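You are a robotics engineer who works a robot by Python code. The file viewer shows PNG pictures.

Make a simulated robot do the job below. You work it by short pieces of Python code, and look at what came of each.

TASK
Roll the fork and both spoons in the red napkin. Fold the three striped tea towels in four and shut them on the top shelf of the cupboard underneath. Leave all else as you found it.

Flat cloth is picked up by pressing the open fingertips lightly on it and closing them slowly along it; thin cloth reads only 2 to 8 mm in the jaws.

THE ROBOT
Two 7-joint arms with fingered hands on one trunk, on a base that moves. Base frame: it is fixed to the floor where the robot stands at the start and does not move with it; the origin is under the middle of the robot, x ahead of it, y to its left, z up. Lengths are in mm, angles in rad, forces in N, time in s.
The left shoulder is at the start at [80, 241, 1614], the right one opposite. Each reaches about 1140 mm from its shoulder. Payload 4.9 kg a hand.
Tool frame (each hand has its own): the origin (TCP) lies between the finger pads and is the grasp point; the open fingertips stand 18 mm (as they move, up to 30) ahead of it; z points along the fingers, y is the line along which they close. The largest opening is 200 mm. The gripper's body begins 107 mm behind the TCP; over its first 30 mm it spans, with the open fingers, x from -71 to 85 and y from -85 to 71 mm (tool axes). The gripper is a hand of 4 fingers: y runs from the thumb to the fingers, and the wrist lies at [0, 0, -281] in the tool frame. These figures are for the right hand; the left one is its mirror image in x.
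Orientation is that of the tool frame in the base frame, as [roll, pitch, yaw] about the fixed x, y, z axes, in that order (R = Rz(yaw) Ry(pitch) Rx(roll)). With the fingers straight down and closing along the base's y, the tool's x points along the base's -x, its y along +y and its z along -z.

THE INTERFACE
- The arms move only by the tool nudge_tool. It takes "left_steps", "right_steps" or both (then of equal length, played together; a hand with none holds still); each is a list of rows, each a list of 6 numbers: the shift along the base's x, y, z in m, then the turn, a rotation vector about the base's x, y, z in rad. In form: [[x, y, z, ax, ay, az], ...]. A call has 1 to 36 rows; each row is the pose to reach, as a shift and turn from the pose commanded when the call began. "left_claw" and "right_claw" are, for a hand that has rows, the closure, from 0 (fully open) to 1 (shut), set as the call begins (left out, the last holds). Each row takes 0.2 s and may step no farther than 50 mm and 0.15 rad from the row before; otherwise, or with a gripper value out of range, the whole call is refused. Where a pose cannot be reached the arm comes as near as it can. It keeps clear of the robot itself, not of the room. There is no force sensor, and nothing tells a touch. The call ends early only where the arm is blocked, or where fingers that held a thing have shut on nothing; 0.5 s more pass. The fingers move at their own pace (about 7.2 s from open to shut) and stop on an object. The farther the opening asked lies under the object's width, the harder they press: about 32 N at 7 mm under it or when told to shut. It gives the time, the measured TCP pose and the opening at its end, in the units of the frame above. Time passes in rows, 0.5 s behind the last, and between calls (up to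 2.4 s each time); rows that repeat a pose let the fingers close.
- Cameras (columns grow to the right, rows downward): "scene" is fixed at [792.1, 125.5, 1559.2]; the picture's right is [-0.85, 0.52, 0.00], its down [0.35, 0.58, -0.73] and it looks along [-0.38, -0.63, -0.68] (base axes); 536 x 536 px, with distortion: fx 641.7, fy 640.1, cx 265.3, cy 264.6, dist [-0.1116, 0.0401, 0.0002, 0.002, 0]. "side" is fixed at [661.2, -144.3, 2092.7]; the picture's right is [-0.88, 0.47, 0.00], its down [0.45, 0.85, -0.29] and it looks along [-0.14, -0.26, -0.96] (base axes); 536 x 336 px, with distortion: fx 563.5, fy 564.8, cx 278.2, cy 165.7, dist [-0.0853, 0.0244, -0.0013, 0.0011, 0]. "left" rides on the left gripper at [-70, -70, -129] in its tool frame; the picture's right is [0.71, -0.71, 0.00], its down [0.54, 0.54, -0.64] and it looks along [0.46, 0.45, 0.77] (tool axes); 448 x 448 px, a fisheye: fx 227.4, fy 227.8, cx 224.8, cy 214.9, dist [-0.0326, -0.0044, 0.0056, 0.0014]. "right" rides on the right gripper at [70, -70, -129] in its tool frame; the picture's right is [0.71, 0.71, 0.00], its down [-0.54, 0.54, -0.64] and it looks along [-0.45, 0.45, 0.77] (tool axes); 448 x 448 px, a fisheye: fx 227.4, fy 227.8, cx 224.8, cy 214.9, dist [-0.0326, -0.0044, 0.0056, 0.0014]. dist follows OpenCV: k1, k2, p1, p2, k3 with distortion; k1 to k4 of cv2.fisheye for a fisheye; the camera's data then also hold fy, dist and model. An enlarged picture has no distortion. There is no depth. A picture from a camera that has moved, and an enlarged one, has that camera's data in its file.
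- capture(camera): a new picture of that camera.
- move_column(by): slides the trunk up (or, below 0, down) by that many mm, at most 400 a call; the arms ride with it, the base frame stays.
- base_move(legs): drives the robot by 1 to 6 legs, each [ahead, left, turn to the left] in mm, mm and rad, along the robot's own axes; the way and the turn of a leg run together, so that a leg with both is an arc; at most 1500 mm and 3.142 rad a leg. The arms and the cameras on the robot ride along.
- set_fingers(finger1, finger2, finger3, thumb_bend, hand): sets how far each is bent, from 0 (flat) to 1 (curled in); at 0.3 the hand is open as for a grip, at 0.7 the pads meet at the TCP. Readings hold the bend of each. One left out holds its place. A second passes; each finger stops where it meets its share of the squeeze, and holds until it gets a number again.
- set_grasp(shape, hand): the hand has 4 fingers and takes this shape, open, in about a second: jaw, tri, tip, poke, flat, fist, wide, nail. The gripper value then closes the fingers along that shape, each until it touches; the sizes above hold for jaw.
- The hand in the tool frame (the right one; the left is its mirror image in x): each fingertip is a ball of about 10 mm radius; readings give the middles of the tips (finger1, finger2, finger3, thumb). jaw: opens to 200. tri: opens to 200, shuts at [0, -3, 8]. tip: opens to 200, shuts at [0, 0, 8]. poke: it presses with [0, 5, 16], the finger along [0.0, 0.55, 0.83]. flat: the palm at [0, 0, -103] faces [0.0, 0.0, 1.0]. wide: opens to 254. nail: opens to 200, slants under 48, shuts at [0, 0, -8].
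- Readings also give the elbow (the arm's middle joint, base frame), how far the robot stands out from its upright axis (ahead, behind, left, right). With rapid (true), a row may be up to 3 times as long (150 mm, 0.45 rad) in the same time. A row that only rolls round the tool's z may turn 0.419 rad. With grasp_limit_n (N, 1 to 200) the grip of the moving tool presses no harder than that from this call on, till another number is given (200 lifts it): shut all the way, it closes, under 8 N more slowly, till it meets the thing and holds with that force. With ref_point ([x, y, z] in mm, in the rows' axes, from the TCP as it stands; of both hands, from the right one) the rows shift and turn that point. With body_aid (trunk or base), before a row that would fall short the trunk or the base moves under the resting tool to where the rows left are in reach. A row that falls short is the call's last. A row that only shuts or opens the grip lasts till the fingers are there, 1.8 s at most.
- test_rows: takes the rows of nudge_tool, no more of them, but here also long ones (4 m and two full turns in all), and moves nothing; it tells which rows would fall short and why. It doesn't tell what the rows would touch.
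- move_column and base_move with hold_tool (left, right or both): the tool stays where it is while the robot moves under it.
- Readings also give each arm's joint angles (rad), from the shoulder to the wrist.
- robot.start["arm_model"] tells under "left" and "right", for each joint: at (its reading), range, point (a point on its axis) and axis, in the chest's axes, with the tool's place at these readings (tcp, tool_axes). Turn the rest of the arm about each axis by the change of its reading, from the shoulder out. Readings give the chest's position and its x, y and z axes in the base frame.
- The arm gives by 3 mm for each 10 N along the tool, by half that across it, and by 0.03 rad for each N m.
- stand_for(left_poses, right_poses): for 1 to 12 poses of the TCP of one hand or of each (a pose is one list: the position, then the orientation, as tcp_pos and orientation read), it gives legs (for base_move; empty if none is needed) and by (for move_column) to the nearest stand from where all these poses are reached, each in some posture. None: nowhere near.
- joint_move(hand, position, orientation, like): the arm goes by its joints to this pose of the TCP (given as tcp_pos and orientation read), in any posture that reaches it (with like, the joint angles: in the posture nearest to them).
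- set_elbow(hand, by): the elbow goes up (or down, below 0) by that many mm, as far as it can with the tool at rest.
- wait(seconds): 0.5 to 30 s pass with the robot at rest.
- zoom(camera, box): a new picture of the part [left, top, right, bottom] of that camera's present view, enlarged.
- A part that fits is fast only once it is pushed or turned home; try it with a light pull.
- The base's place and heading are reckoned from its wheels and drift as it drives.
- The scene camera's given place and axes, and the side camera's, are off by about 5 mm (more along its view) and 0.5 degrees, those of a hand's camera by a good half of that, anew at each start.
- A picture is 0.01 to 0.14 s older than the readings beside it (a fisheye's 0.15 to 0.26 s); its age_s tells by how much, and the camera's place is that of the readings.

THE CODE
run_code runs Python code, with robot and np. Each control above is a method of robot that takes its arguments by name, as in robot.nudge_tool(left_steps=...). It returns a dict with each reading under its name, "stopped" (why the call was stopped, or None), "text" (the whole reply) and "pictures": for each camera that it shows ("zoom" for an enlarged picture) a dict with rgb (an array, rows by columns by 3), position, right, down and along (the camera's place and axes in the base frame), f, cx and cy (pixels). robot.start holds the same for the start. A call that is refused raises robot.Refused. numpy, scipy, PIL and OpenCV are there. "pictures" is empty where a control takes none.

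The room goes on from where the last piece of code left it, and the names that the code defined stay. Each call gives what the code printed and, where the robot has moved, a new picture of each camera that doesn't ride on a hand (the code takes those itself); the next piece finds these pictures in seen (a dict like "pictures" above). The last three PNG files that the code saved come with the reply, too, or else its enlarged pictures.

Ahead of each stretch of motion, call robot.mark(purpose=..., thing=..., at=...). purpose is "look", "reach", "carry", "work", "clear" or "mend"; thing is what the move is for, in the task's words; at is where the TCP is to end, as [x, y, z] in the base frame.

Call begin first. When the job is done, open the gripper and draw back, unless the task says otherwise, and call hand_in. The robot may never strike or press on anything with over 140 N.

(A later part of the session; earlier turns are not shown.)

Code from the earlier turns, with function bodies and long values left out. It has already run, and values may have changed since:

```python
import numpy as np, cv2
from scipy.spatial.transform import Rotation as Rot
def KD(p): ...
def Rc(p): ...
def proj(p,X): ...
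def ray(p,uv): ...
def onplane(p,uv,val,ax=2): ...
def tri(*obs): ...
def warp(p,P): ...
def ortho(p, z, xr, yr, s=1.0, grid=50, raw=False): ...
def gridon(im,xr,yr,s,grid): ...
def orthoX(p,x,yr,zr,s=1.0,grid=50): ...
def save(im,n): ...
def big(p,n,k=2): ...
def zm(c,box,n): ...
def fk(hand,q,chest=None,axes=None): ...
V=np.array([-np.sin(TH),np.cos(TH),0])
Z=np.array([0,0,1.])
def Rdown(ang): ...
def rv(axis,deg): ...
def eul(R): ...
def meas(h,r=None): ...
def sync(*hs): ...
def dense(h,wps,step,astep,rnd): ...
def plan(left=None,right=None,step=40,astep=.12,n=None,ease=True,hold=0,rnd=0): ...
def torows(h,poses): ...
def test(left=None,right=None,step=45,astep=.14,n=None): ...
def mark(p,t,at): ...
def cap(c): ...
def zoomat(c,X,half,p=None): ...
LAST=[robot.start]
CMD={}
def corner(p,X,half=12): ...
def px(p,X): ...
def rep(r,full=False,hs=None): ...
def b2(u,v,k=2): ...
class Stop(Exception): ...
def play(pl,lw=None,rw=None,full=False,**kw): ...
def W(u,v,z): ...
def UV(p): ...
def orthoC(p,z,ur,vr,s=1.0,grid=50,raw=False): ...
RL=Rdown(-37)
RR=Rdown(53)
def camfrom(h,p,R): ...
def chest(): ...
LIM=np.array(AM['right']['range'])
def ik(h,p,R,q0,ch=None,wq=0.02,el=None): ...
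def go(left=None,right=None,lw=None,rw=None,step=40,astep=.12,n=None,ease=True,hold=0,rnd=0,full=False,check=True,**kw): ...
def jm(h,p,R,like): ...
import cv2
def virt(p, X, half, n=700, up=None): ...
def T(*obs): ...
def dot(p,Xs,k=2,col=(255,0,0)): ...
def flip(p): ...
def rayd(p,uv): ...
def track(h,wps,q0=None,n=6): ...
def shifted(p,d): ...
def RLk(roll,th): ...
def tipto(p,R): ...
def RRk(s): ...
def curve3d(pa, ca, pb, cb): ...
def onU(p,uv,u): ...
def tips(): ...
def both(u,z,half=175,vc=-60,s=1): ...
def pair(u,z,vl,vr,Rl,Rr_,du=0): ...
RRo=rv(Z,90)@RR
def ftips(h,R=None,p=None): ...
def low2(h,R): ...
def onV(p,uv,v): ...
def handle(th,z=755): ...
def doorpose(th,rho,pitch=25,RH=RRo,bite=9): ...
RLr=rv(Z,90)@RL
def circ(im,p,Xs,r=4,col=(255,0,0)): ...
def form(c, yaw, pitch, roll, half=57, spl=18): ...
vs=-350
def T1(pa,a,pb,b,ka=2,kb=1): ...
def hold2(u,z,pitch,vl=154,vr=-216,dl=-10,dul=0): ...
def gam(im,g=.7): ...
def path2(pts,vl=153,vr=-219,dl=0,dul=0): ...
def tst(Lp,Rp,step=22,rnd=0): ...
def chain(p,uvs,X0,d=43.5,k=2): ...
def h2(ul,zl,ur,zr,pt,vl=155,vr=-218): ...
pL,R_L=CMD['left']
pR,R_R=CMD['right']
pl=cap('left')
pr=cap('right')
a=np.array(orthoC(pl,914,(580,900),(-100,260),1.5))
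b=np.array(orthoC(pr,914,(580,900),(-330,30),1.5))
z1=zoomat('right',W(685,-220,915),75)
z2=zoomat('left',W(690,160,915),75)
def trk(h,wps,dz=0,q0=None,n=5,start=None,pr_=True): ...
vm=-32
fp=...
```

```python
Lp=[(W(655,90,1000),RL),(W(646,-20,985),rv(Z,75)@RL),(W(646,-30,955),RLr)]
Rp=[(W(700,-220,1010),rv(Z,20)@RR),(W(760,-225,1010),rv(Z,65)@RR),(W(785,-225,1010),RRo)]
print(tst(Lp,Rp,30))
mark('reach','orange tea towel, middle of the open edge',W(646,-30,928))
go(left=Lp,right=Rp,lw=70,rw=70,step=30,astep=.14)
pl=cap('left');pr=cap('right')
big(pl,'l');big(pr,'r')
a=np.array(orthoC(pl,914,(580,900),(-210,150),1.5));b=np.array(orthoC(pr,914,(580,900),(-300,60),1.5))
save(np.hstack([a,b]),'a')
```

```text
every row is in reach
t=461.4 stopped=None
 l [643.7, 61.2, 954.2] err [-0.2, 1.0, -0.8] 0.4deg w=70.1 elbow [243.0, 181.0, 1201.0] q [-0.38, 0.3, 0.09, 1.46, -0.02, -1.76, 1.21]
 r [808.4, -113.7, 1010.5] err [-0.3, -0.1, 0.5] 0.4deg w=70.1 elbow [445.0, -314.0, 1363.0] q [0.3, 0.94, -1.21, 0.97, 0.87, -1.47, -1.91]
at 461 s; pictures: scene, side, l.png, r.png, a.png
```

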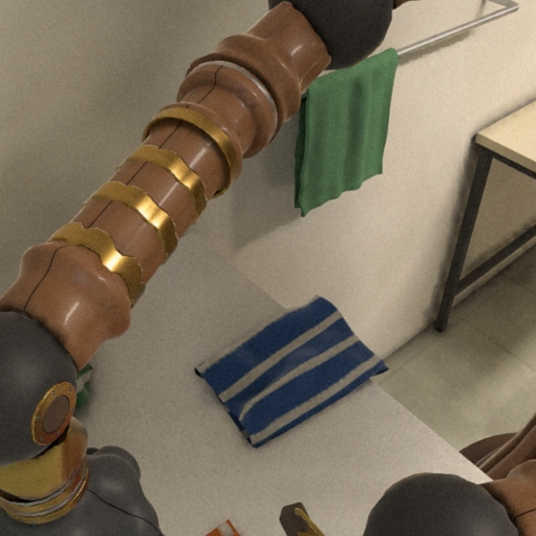

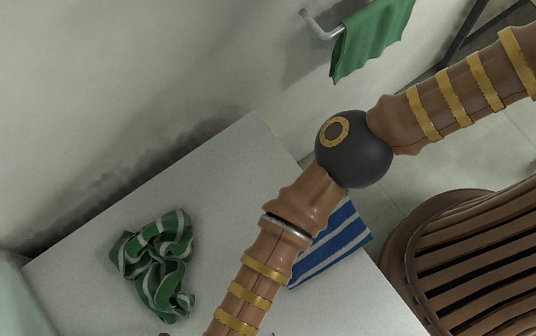

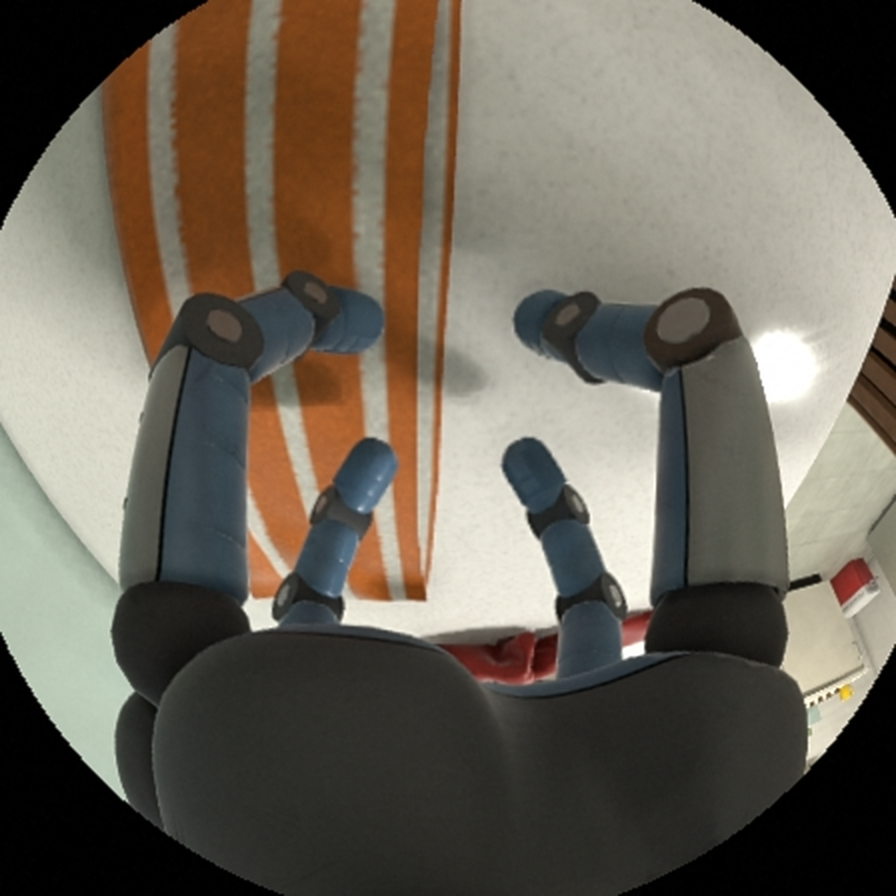

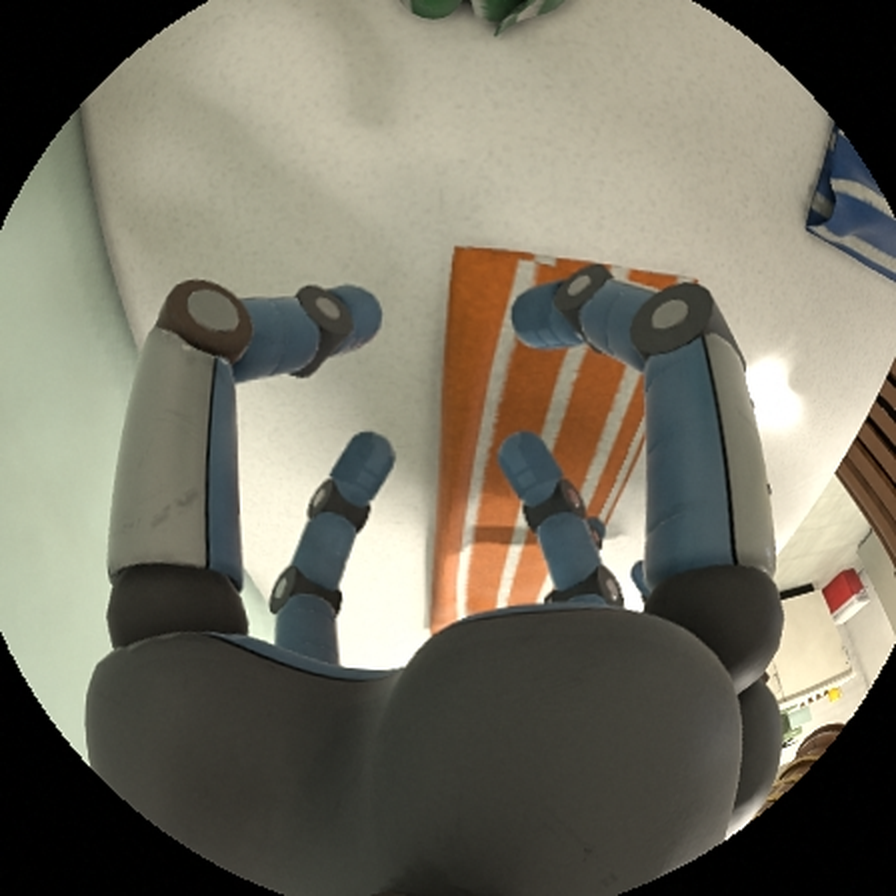

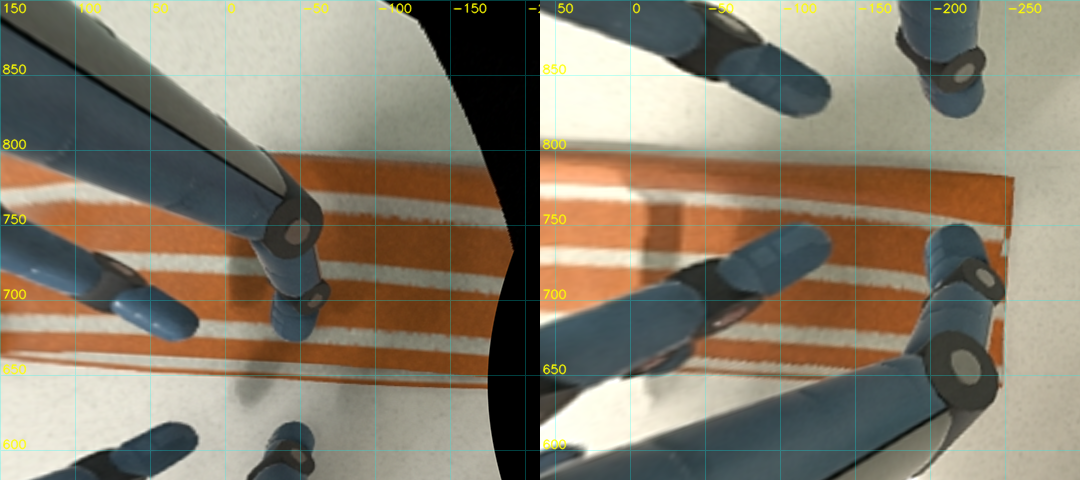

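```python
c=W(648,-30,928.3)
go(left=[(c,RLr)],step=10,hold=1,full=True)
go(left=[(c+W(24,0,1.5),RLr)],lw=0,n=13,ease=False,hold=3,grasp_limit_n=4,full=True)
pl=cap('left');big(pl,'l')
z=zoomat('left',CMD['left'][0]-Z*8,55);save(gam(cv2.resize(z['rgb'],None,fx=1.6,fy=1.6,interpolation=cv2.INTER_CUBIC)),'lz')
```

```text
t=463.1 stopped=None
 l [647.0, 61.8, 930.0] err [1.1, 1.3, 1.7] 0.3deg w=70.6 elbow [244.0, 181.0, 1201.0] q [-0.37, 0.31, 0.08, 1.4, -0.03, -1.7, 1.21]
    tips [[-43.8, 0.2, 7.6], [1.4, 44.3, 7.3], [44.9, 0.5, 7.8], [0.3, -45.3, 8.7]] bend [0.56, 0.57, 0.56, 0.56]
t=466.4 stopped=None
 l [670.3, 63.6, 931.6] err [0.7, -0.2, 1.8] 0.1deg w=2.5 elbow [265.0, 176.0, 1210.0] q [-0.36, 0.36, 0.09, 1.32, -0.03, -1.68, 1.19]
    tips [[-16.0, 1.9, 9.3], [-0.1, 17.8, 8.3], [12.0, 1.1, 8.9], [-0.3, -11.9, 10.6]] bend [0.67, 0.67, 0.69, 0.7]
at 466 s; pictures: scene, side, l.png, lz.png
```

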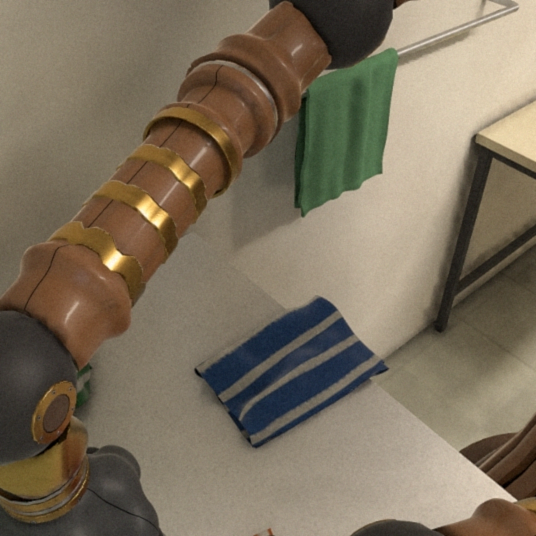

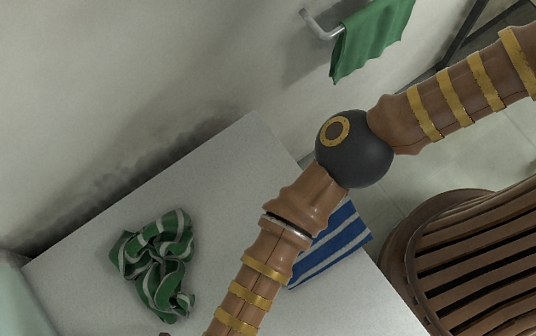

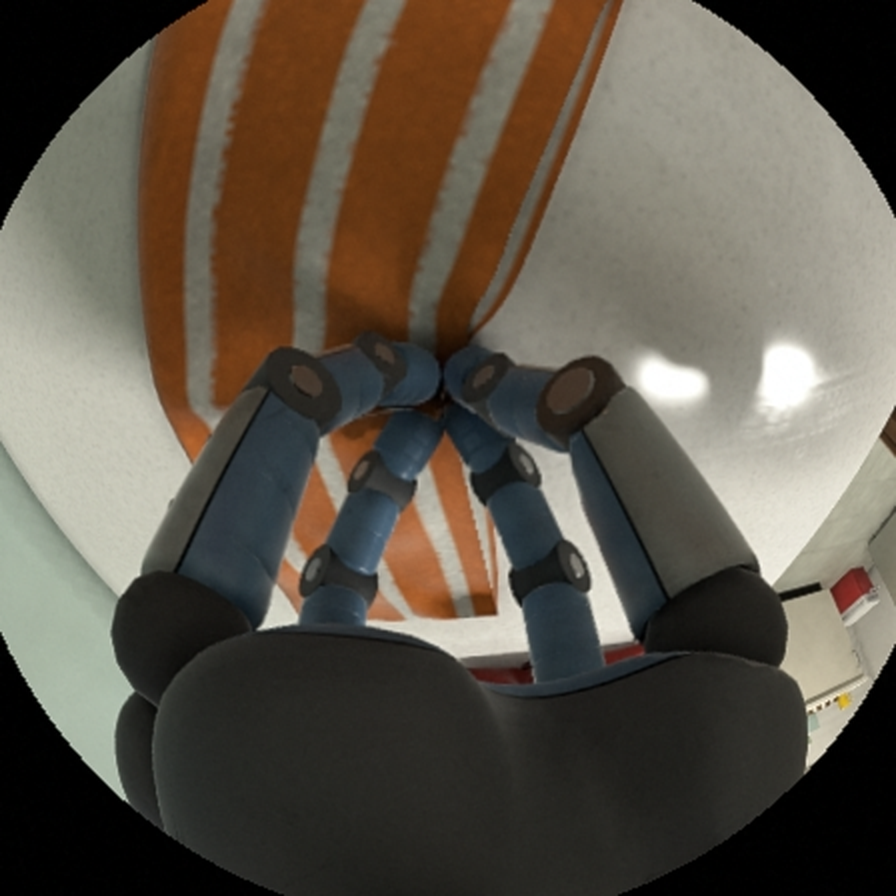

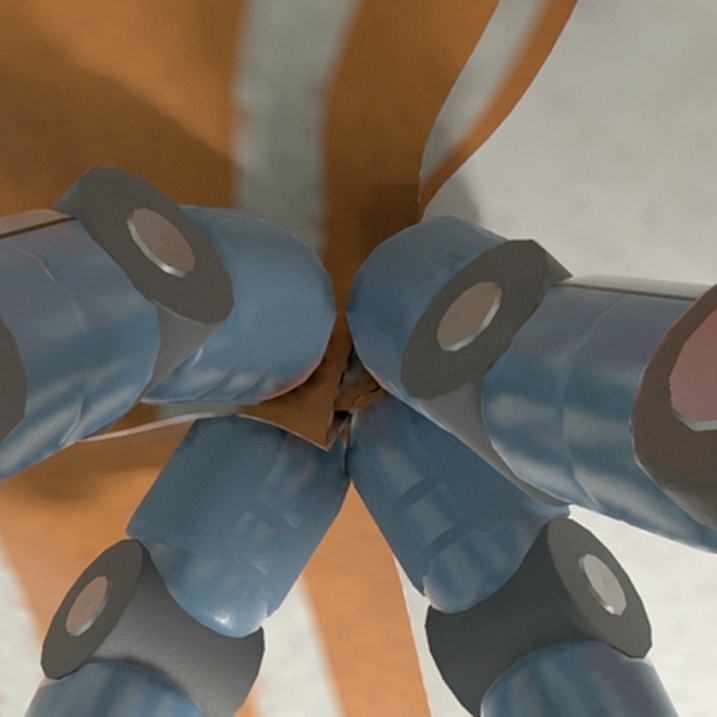

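```python
Lt=tipto(W(668,-30,936),rv(V,-36)@RLr)
Lp=[tipto(W(671,-30,928),rv(V,-14)@RLr),tipto(W(669,-30,934),rv(V,-30)@RLr),Lt]
Rp=[(W(790,-205,1010),RRo),(W(800,-130,1010),RRo),(W(806,-38,1008),RRo)]
print(tst(Lp,Rp,25))
mark('reach','orange tea towel, middle of the crease',W(806,-38,928))
go(left=Lp,right=Rp,lw=0,step=22,astep=.08,grasp_limit_n=15)
pl=cap('left');pr=cap('right')
big(pl,'l');big(pr,'r')
a=np.array(orthoC(pl,914,(580,900),(-280,220),1.3));b=np.array(orthoC(pr,914,(580,900),(-280,220),1.3))
save(np.hstack([a,b]),'a')
```

```text
every row is in reach
t=469.8 stopped=None
 l [659.2, 64.0, 944.3] err [-0.1, 1.6, -0.6] 0.4deg w=2.9 elbow [118.0, 223.0, 1167.0] q [-0.44, 0.0, -0.01, 1.69, -0.36, -1.17, 1.42]
 r [802.1, 73.5, 1008.8] err [-1.3, -1.0, 0.8] 0.2deg w=70.1 elbow [467.0, -153.0, 1403.0] q [-0.13, 1.04, -1.13, 0.6, 0.93, -1.36, -1.81]
at 470 s; pictures: scene, side, l.png, r.png, a.png
```

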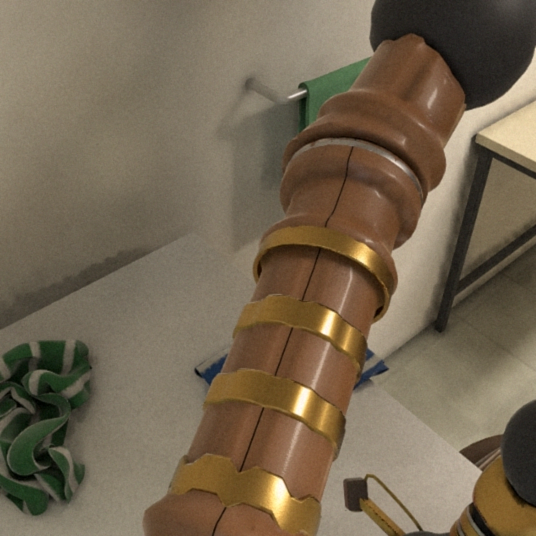

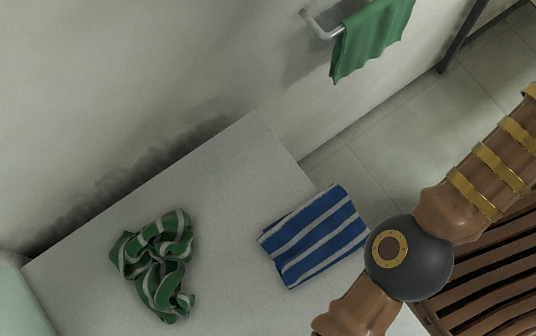

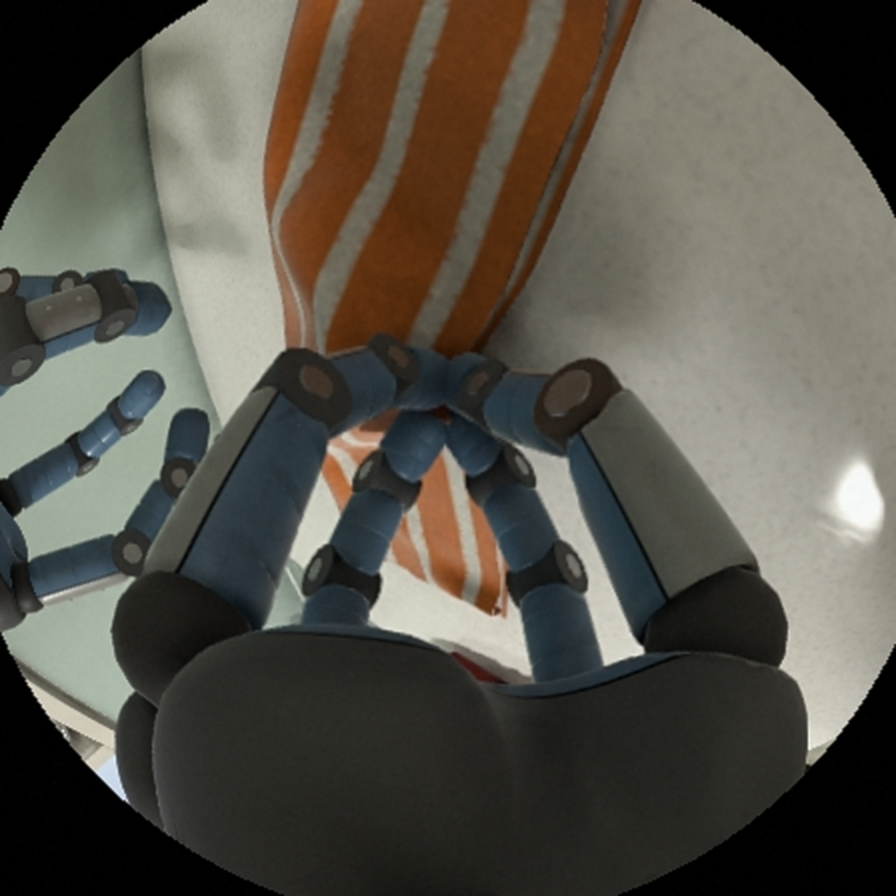

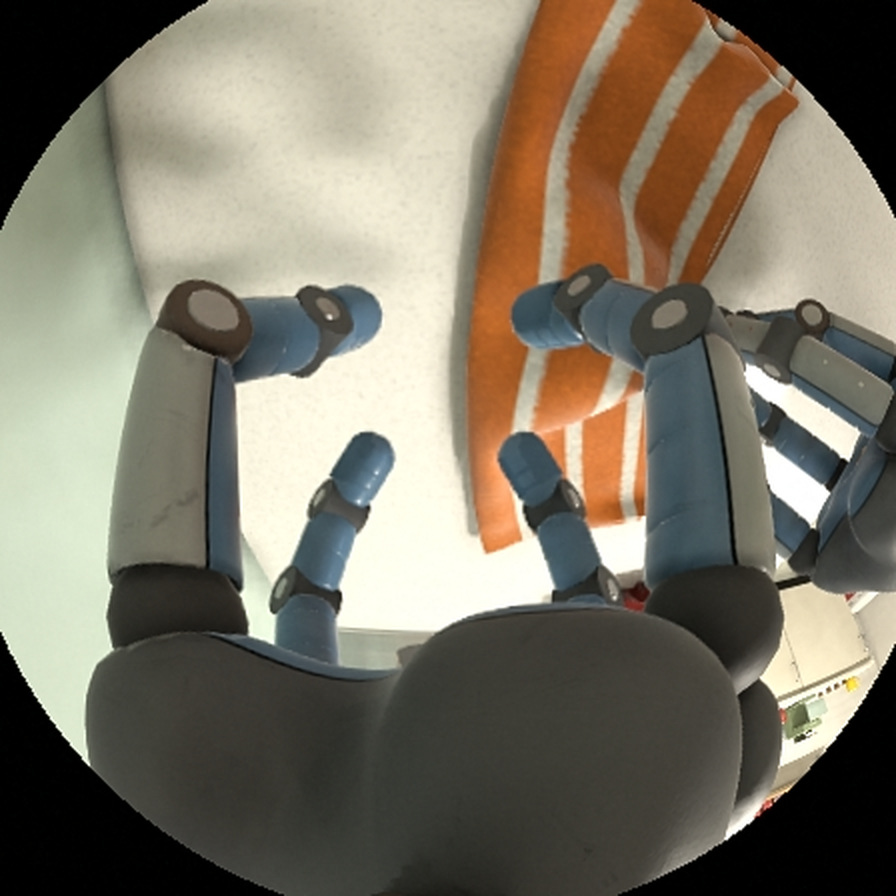

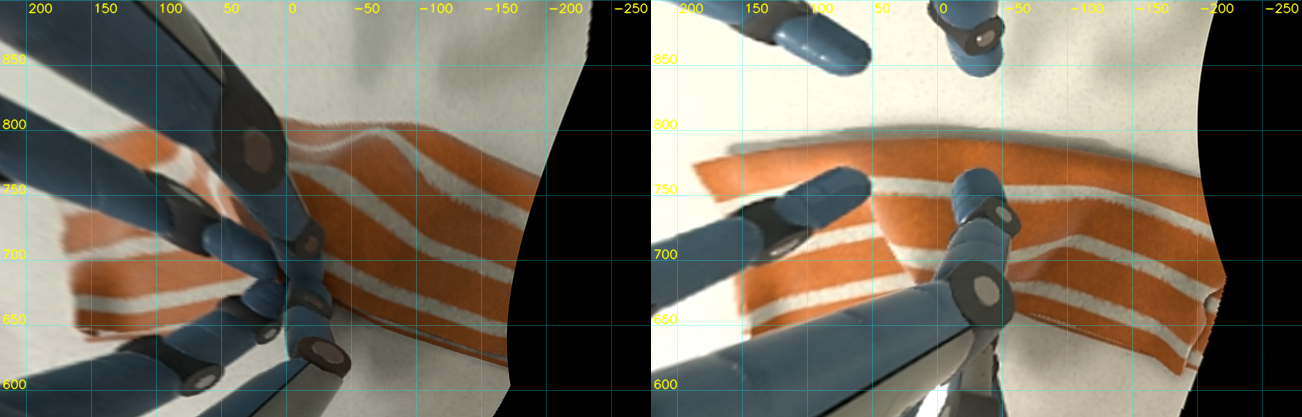

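```python
r=robot.move_column(by=-60,hold_tool='left');LAST[0]=r
CMD['right']=(CMD['right'][0]-Z*60,CMD['right'][1]);rep(r,hs=['left','right'])
sync('left') if np.linalg.norm(meas('left',r)[0]-CMD['left'][0])>3 else None
c=W(805,-34,928.0)
go(right=[(c,RRo)],step=10,hold=1,full=True)
pr=cap('right');big(pr,'r')
```

```text
t=471.4 stopped=None
 l [658.9, 63.9, 944.8] err [-0.4, 1.5, -0.1] 0.4deg w=2.9 elbow [122.0, 221.0, 1107.0] q [-0.38, 0.01, -0.08, 1.82, -0.34, -1.3, 1.37]
 r [803.0, 73.8, 949.5] err [-0.4, -0.7, 1.5] 0.2deg w=70.1 elbow [468.1, -152.0, 1346.0] q [-0.13, 1.05, -1.15, 0.59, 0.95, -1.35, -1.82]
t=472.4 stopped=None
 r [801.5, 78.5, 929.0] err [-0.4, 0.1, 1.0] 0.3deg w=70.1 elbow [463.0, -127.0, 1349.0] q [-0.19, 1.05, -1.13, 0.47, 0.96, -1.29, -1.86]
    tips [[45.2, -0.3, 7.7], [-0.4, 44.0, 8.9], [-44.3, 0.3, 8.2], [0.1, -44.8, 8.4]] bend [0.56, 0.56, 0.56, 0.56]
at 472 s; pictures: scene, side, r.png
```

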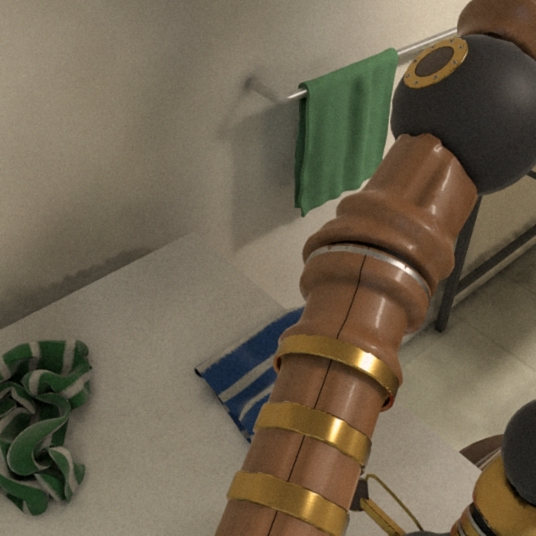

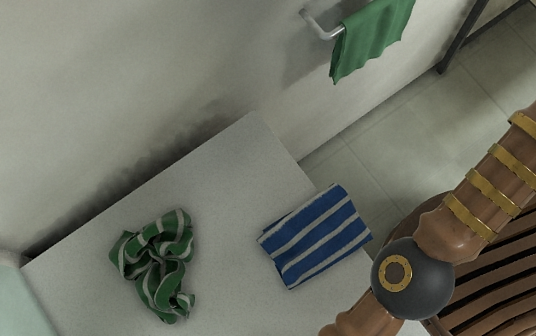

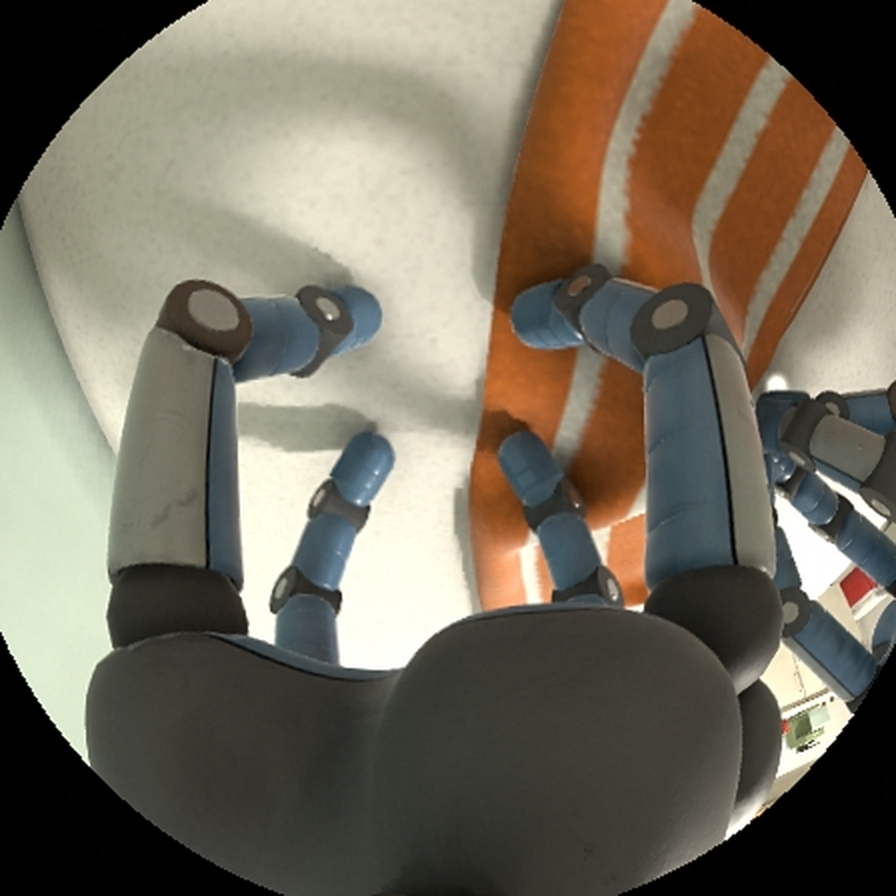

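```python
go(right=[(c+W(-24,0,0.3),RRo)],rw=0,n=13,ease=False,hold=3,grasp_limit_n=4,full=True)
pr=cap('right');big(pr,'r')
z=zoomat('right',CMD['right'][0]-Z*8,55);save(gam(cv2.resize(z['rgb'],None,fx=1.6,fy=1.6,interpolation=cv2.INTER_CUBIC)),'lz')
print([UV(t).round() for t in tips()])
```

```text
t=475.7 stopped=None
 r [777.0, 74.9, 932.4] err [-1.1, -0.1, 4.1] 0.4deg w=0.0 elbow [458.0, -176.0, 1321.0] q [-0.07, 0.99, -1.17, 0.73, 0.9, -1.37, -1.74]
    tips [[12.5, -1.9, 9.7], [-0.4, 11.8, 12.1], [-10.3, 0.6, 13.3], [-0.3, -10.7, 9.8]] bend [0.67, 0.67, 0.66, 0.7]
[array([668., -30., 936.]), array([781., -34., 917.])]
at 476 s; pictures: scene, side, r.png, lz.png
```

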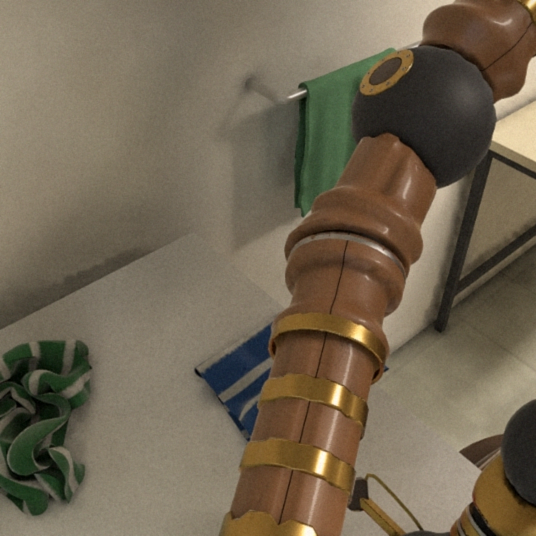

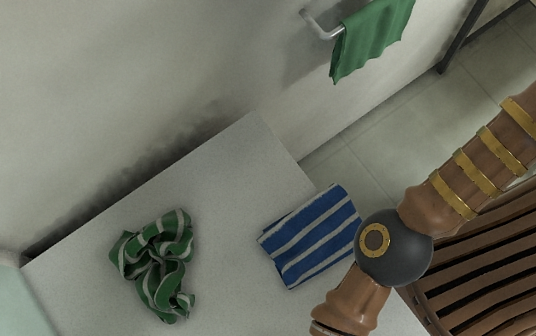

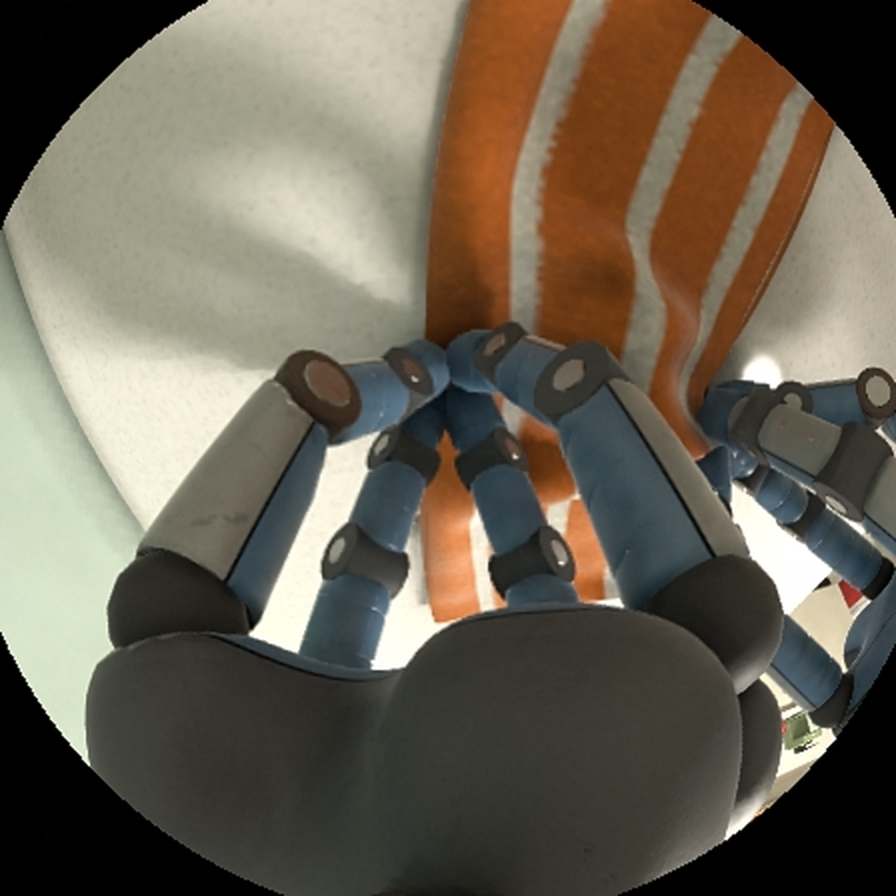

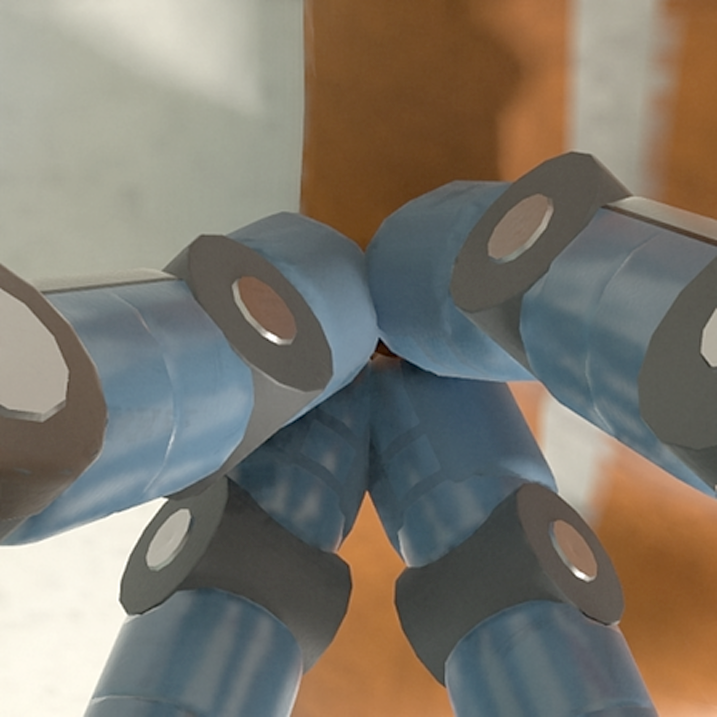

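```python
c=W(799,-34,926.2)
mark('mend','orange tea towel, middle of the crease',c)
p0=CMD['right'][0]
go(right=[(p0+W(0,0,10),RRo)],n=2,ease=False)
go(right=[(c+Z*12,RRo)],rw=70,n=11,ease=False)
go(right=[(c,RRo)],step=6,hold=2,full=True)
pr=cap('right');big(pr,'r')
```

```text
t=477.1 stopped=None
 r [776.8, 74.5, 938.9] err [-1.3, -0.5, 0.6] 0.3deg w=0.0 elbow [459.0, -180.0, 1321.0] q [-0.06, 0.99, -1.17, 0.76, 0.9, -1.39, -1.74]
t=479.9 stopped=None
 r [796.3, 77.8, 938.5] err [0.3, 0.3, 0.3] 0.3deg w=69.9 elbow [464.0, -150.0, 1339.0] q [-0.14, 1.03, -1.14, 0.59, 0.93, -1.34, -1.81]
t=480.8 stopped=None
 r [795.5, 77.4, 928.2] err [-0.5, -0.1, 2.0] 0.4deg w=70.1 elbow [462.0, -140.0, 1340.0] q [-0.16, 1.03, -1.13, 0.54, 0.93, -1.31, -1.84]
    tips [[44.1, 0.8, 7.8], [0.1, 44.5, 8.2], [-45.0, -0.1, 7.9], [0.0, -44.5, 8.0]] bend [0.56, 0.56, 0.56, 0.56]
at 481 s; pictures: scene, side, r.png
```

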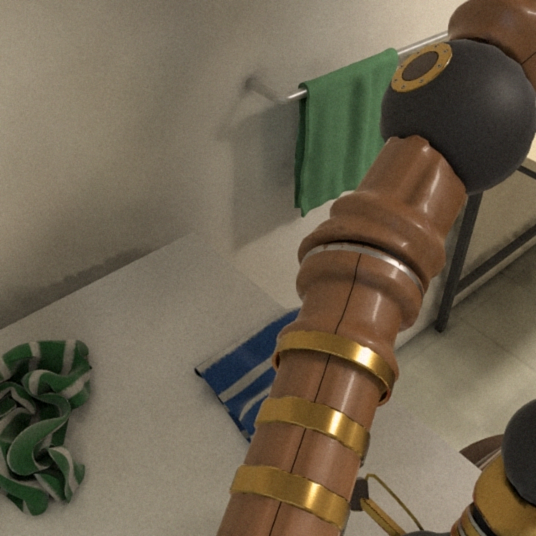

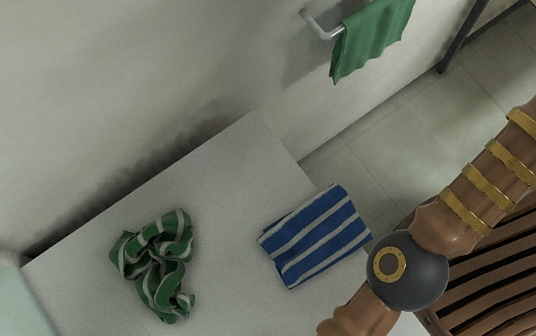

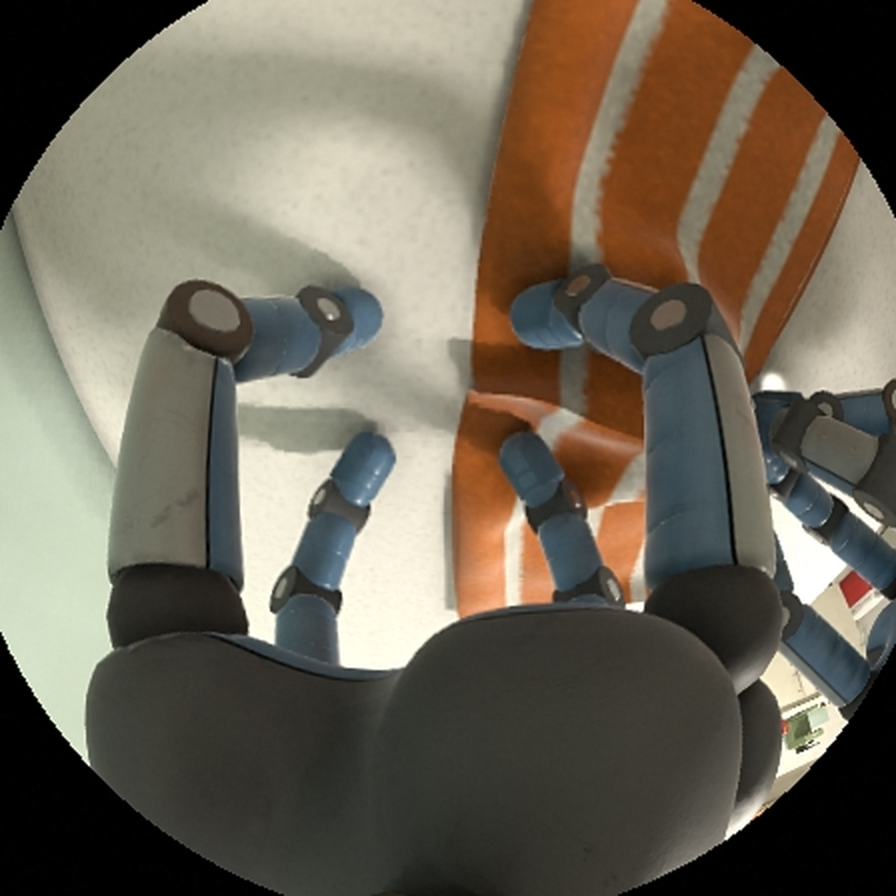

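```python
go(right=[(c+W(-22,0,1.6),RRo)],rw=0,n=13,ease=False,hold=3,grasp_limit_n=4,full=True)
pr=cap('right');big(pr,'r')
z=zoomat('right',CMD['right'][0]-Z*8,55);save(gam(cv2.resize(z['rgb'],None,fx=1.6,fy=1.6,interpolation=cv2.INTER_CUBIC)),'lz')
print([UV(t).round() for t in tips()])
```

```text
t=484.1 stopped=None
 r [774.3, 74.3, 930.3] err [0.1, -0.2, 2.5] 0.2deg w=0.2 elbow [456.0, -179.0, 1316.0] q [-0.06, 0.97, -1.16, 0.75, 0.88, -1.38, -1.74]
    tips [[13.0, 0.0, 10.0], [-0.4, 18.3, 8.3], [-10.5, 0.9, 10.5], [0.5, -10.7, 8.3]] bend [0.68, 0.66, 0.69, 0.7]
[array([668., -30., 936.]), array([777., -34., 917.])]
at 484 s; pictures: scene, side, r.png, lz.png
```

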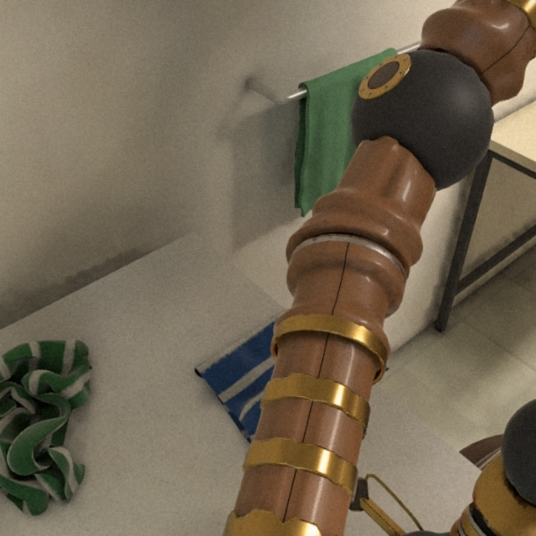

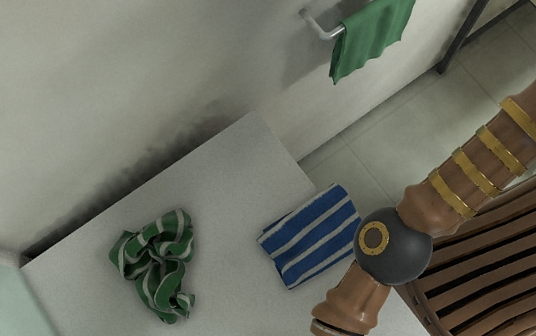

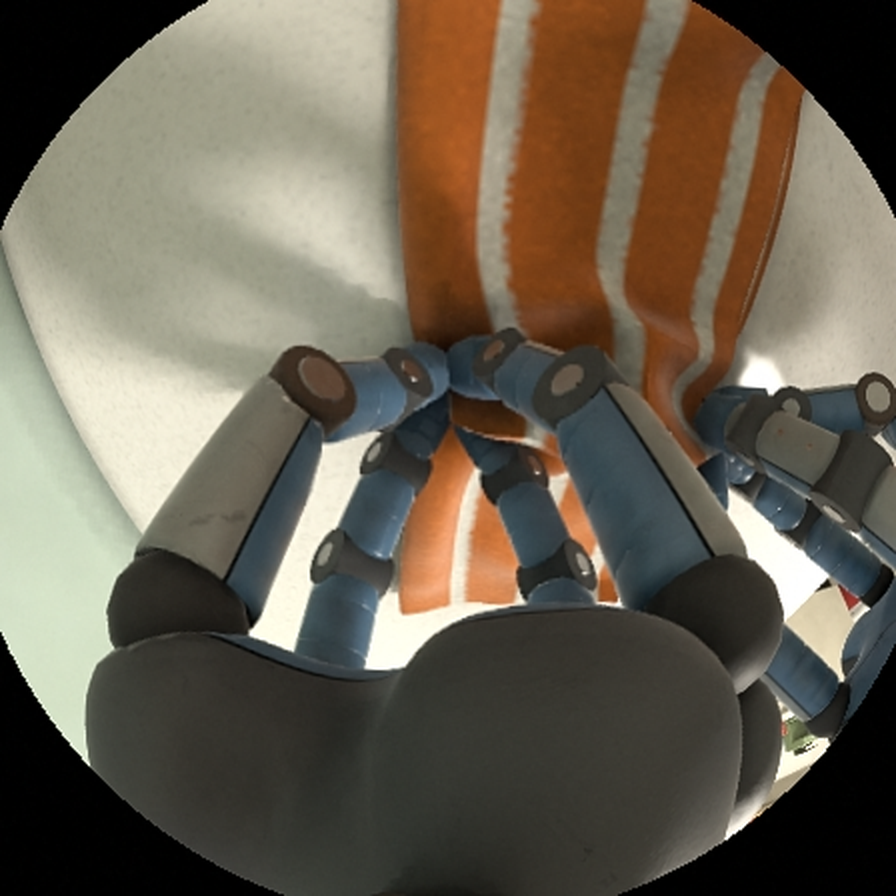

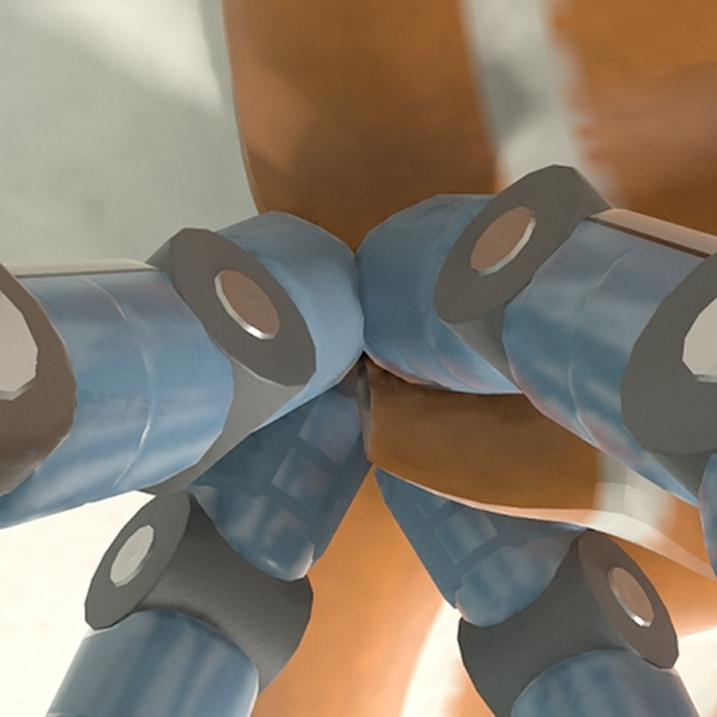

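```python
fp=[form(W(722,-32,950),0,-1,-18,55),form(W(720,-32,1015),0,-3,-17),form(W(700,-45,1135),-10,-12,-13),form(W(652,-180,1188),-52,-22,-5),form(W(607,vs,1172),-90,-28,0)]
Lp=[f[0] for f in fp];Rp=[f[1] for f in fp]
print(tst(Lp,Rp,25))
```

```text
every row is in reach
at 484 s; pictures: scene, side
```

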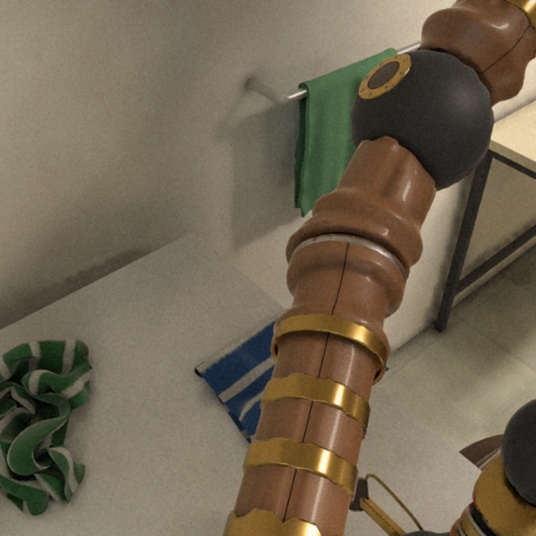

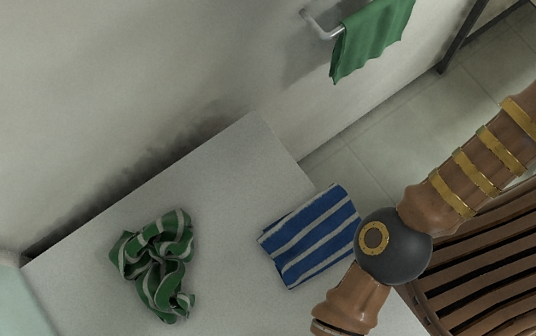

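```python
mark('work','orange tea towel, second fold',Lp[2][0])
go(left=Lp[:3],right=Rp[:3],lw=0,rw=0,step=20,grasp_limit_n=15,full=True)
pl=cap('left');pr=cap('right')
big(pl,'l');big(pr,'r')
```

```text
t=487.3 stopped=None
 l [634.9, 56.2, 1142.3] err [-0.1, 1.4, -0.8] 0.4deg w=2.9 elbow [141.0, 212.0, 1110.0] q [-0.38, 0.06, -0.1, 2.23, -0.33, -1.61, 1.1]
    tips [[-12.0, -0.6, 7.1], [1.2, 13.6, 7.1], [10.5, 2.6, 8.0], [0.1, -9.1, 7.9]] bend [0.7, 0.69, 0.7, 0.7]
 r [753.8, 49.6, 1147.3] err [-1.3, -0.9, 1.4] 0.6deg w=0.0 elbow [471.0, -284.0, 1338.0] q [0.2, 1.03, -1.14, 1.42, 0.86, -1.75, -1.34]
    tips [[12.2, -0.9, 10.5], [-2.4, 13.2, 7.2], [-8.5, 2.5, 10.0], [0.7, -8.6, 8.1]] bend [0.68, 0.69, 0.69, 0.7]
at 487 s; pictures: scene, side, l.png, r.png
```

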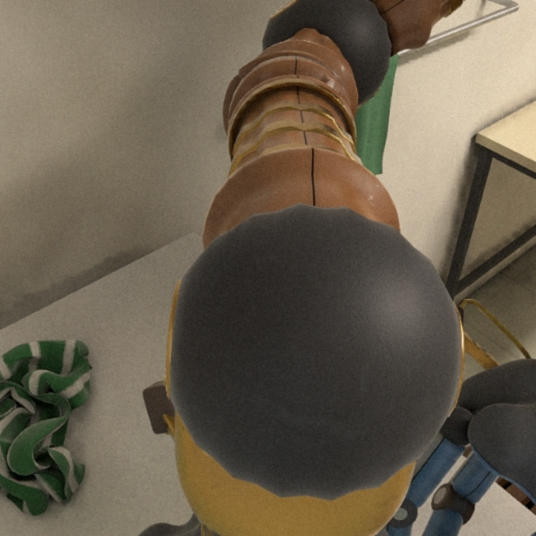

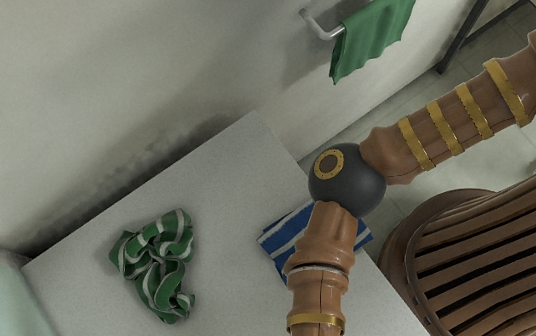

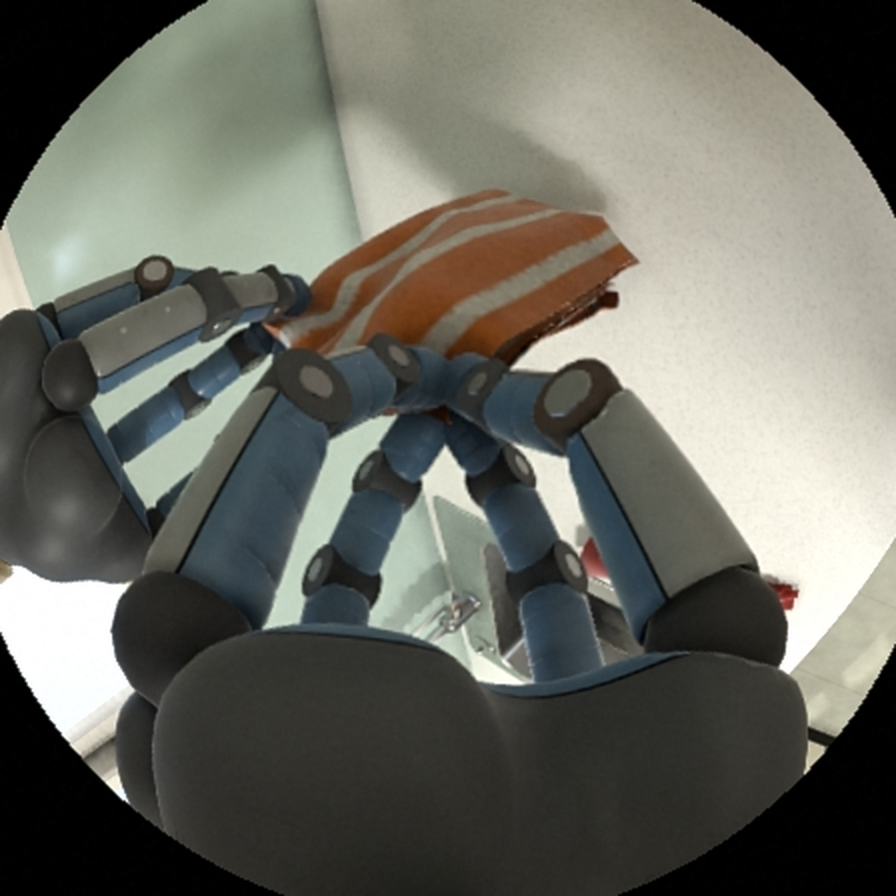

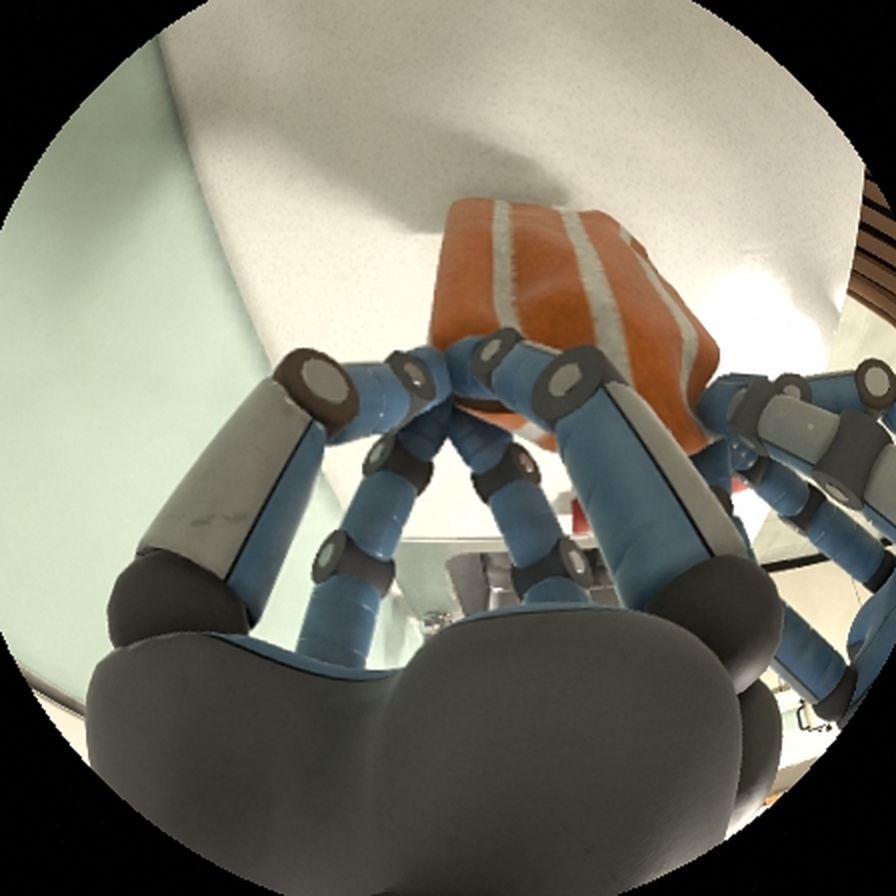

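```python
fp2=[form(W(652,-180,1188),-52,-22,-5,59),form(W(607,vs,1172),-90,-28,0,61)]
mark('carry','orange tea towel',fp2[-1][0][0])
go(left=[f[0] for f in fp2],right=[f[1] for f in fp2],step=24,astep=.1)
pl=cap('left');pr=cap('right');ps=cap('scene');pd=cap('side')
big(pl,'l');big(pr,'r');big(ps,'s')
```

```text
t=492.3 stopped=None
 l [635.8, -199.2, 1180.0] err [-0.2, -0.2, -1.2] 0.2deg w=2.9 elbow [275.0, 119.0, 1167.0] q [-0.51, 0.45, -0.26, 1.89, -0.06, -1.77, 0.03]
 r [653.2, -327.3, 1181.7] err [-0.7, -0.7, 0.5] 0.2deg w=0.0 elbow [202.0, -453.0, 1177.0] q [1.19, 0.52, -1.0, 2.07, 0.9, -1.78, -0.71]
at 493 s; pictures: scene, side, l.png, r.png, s.png
```

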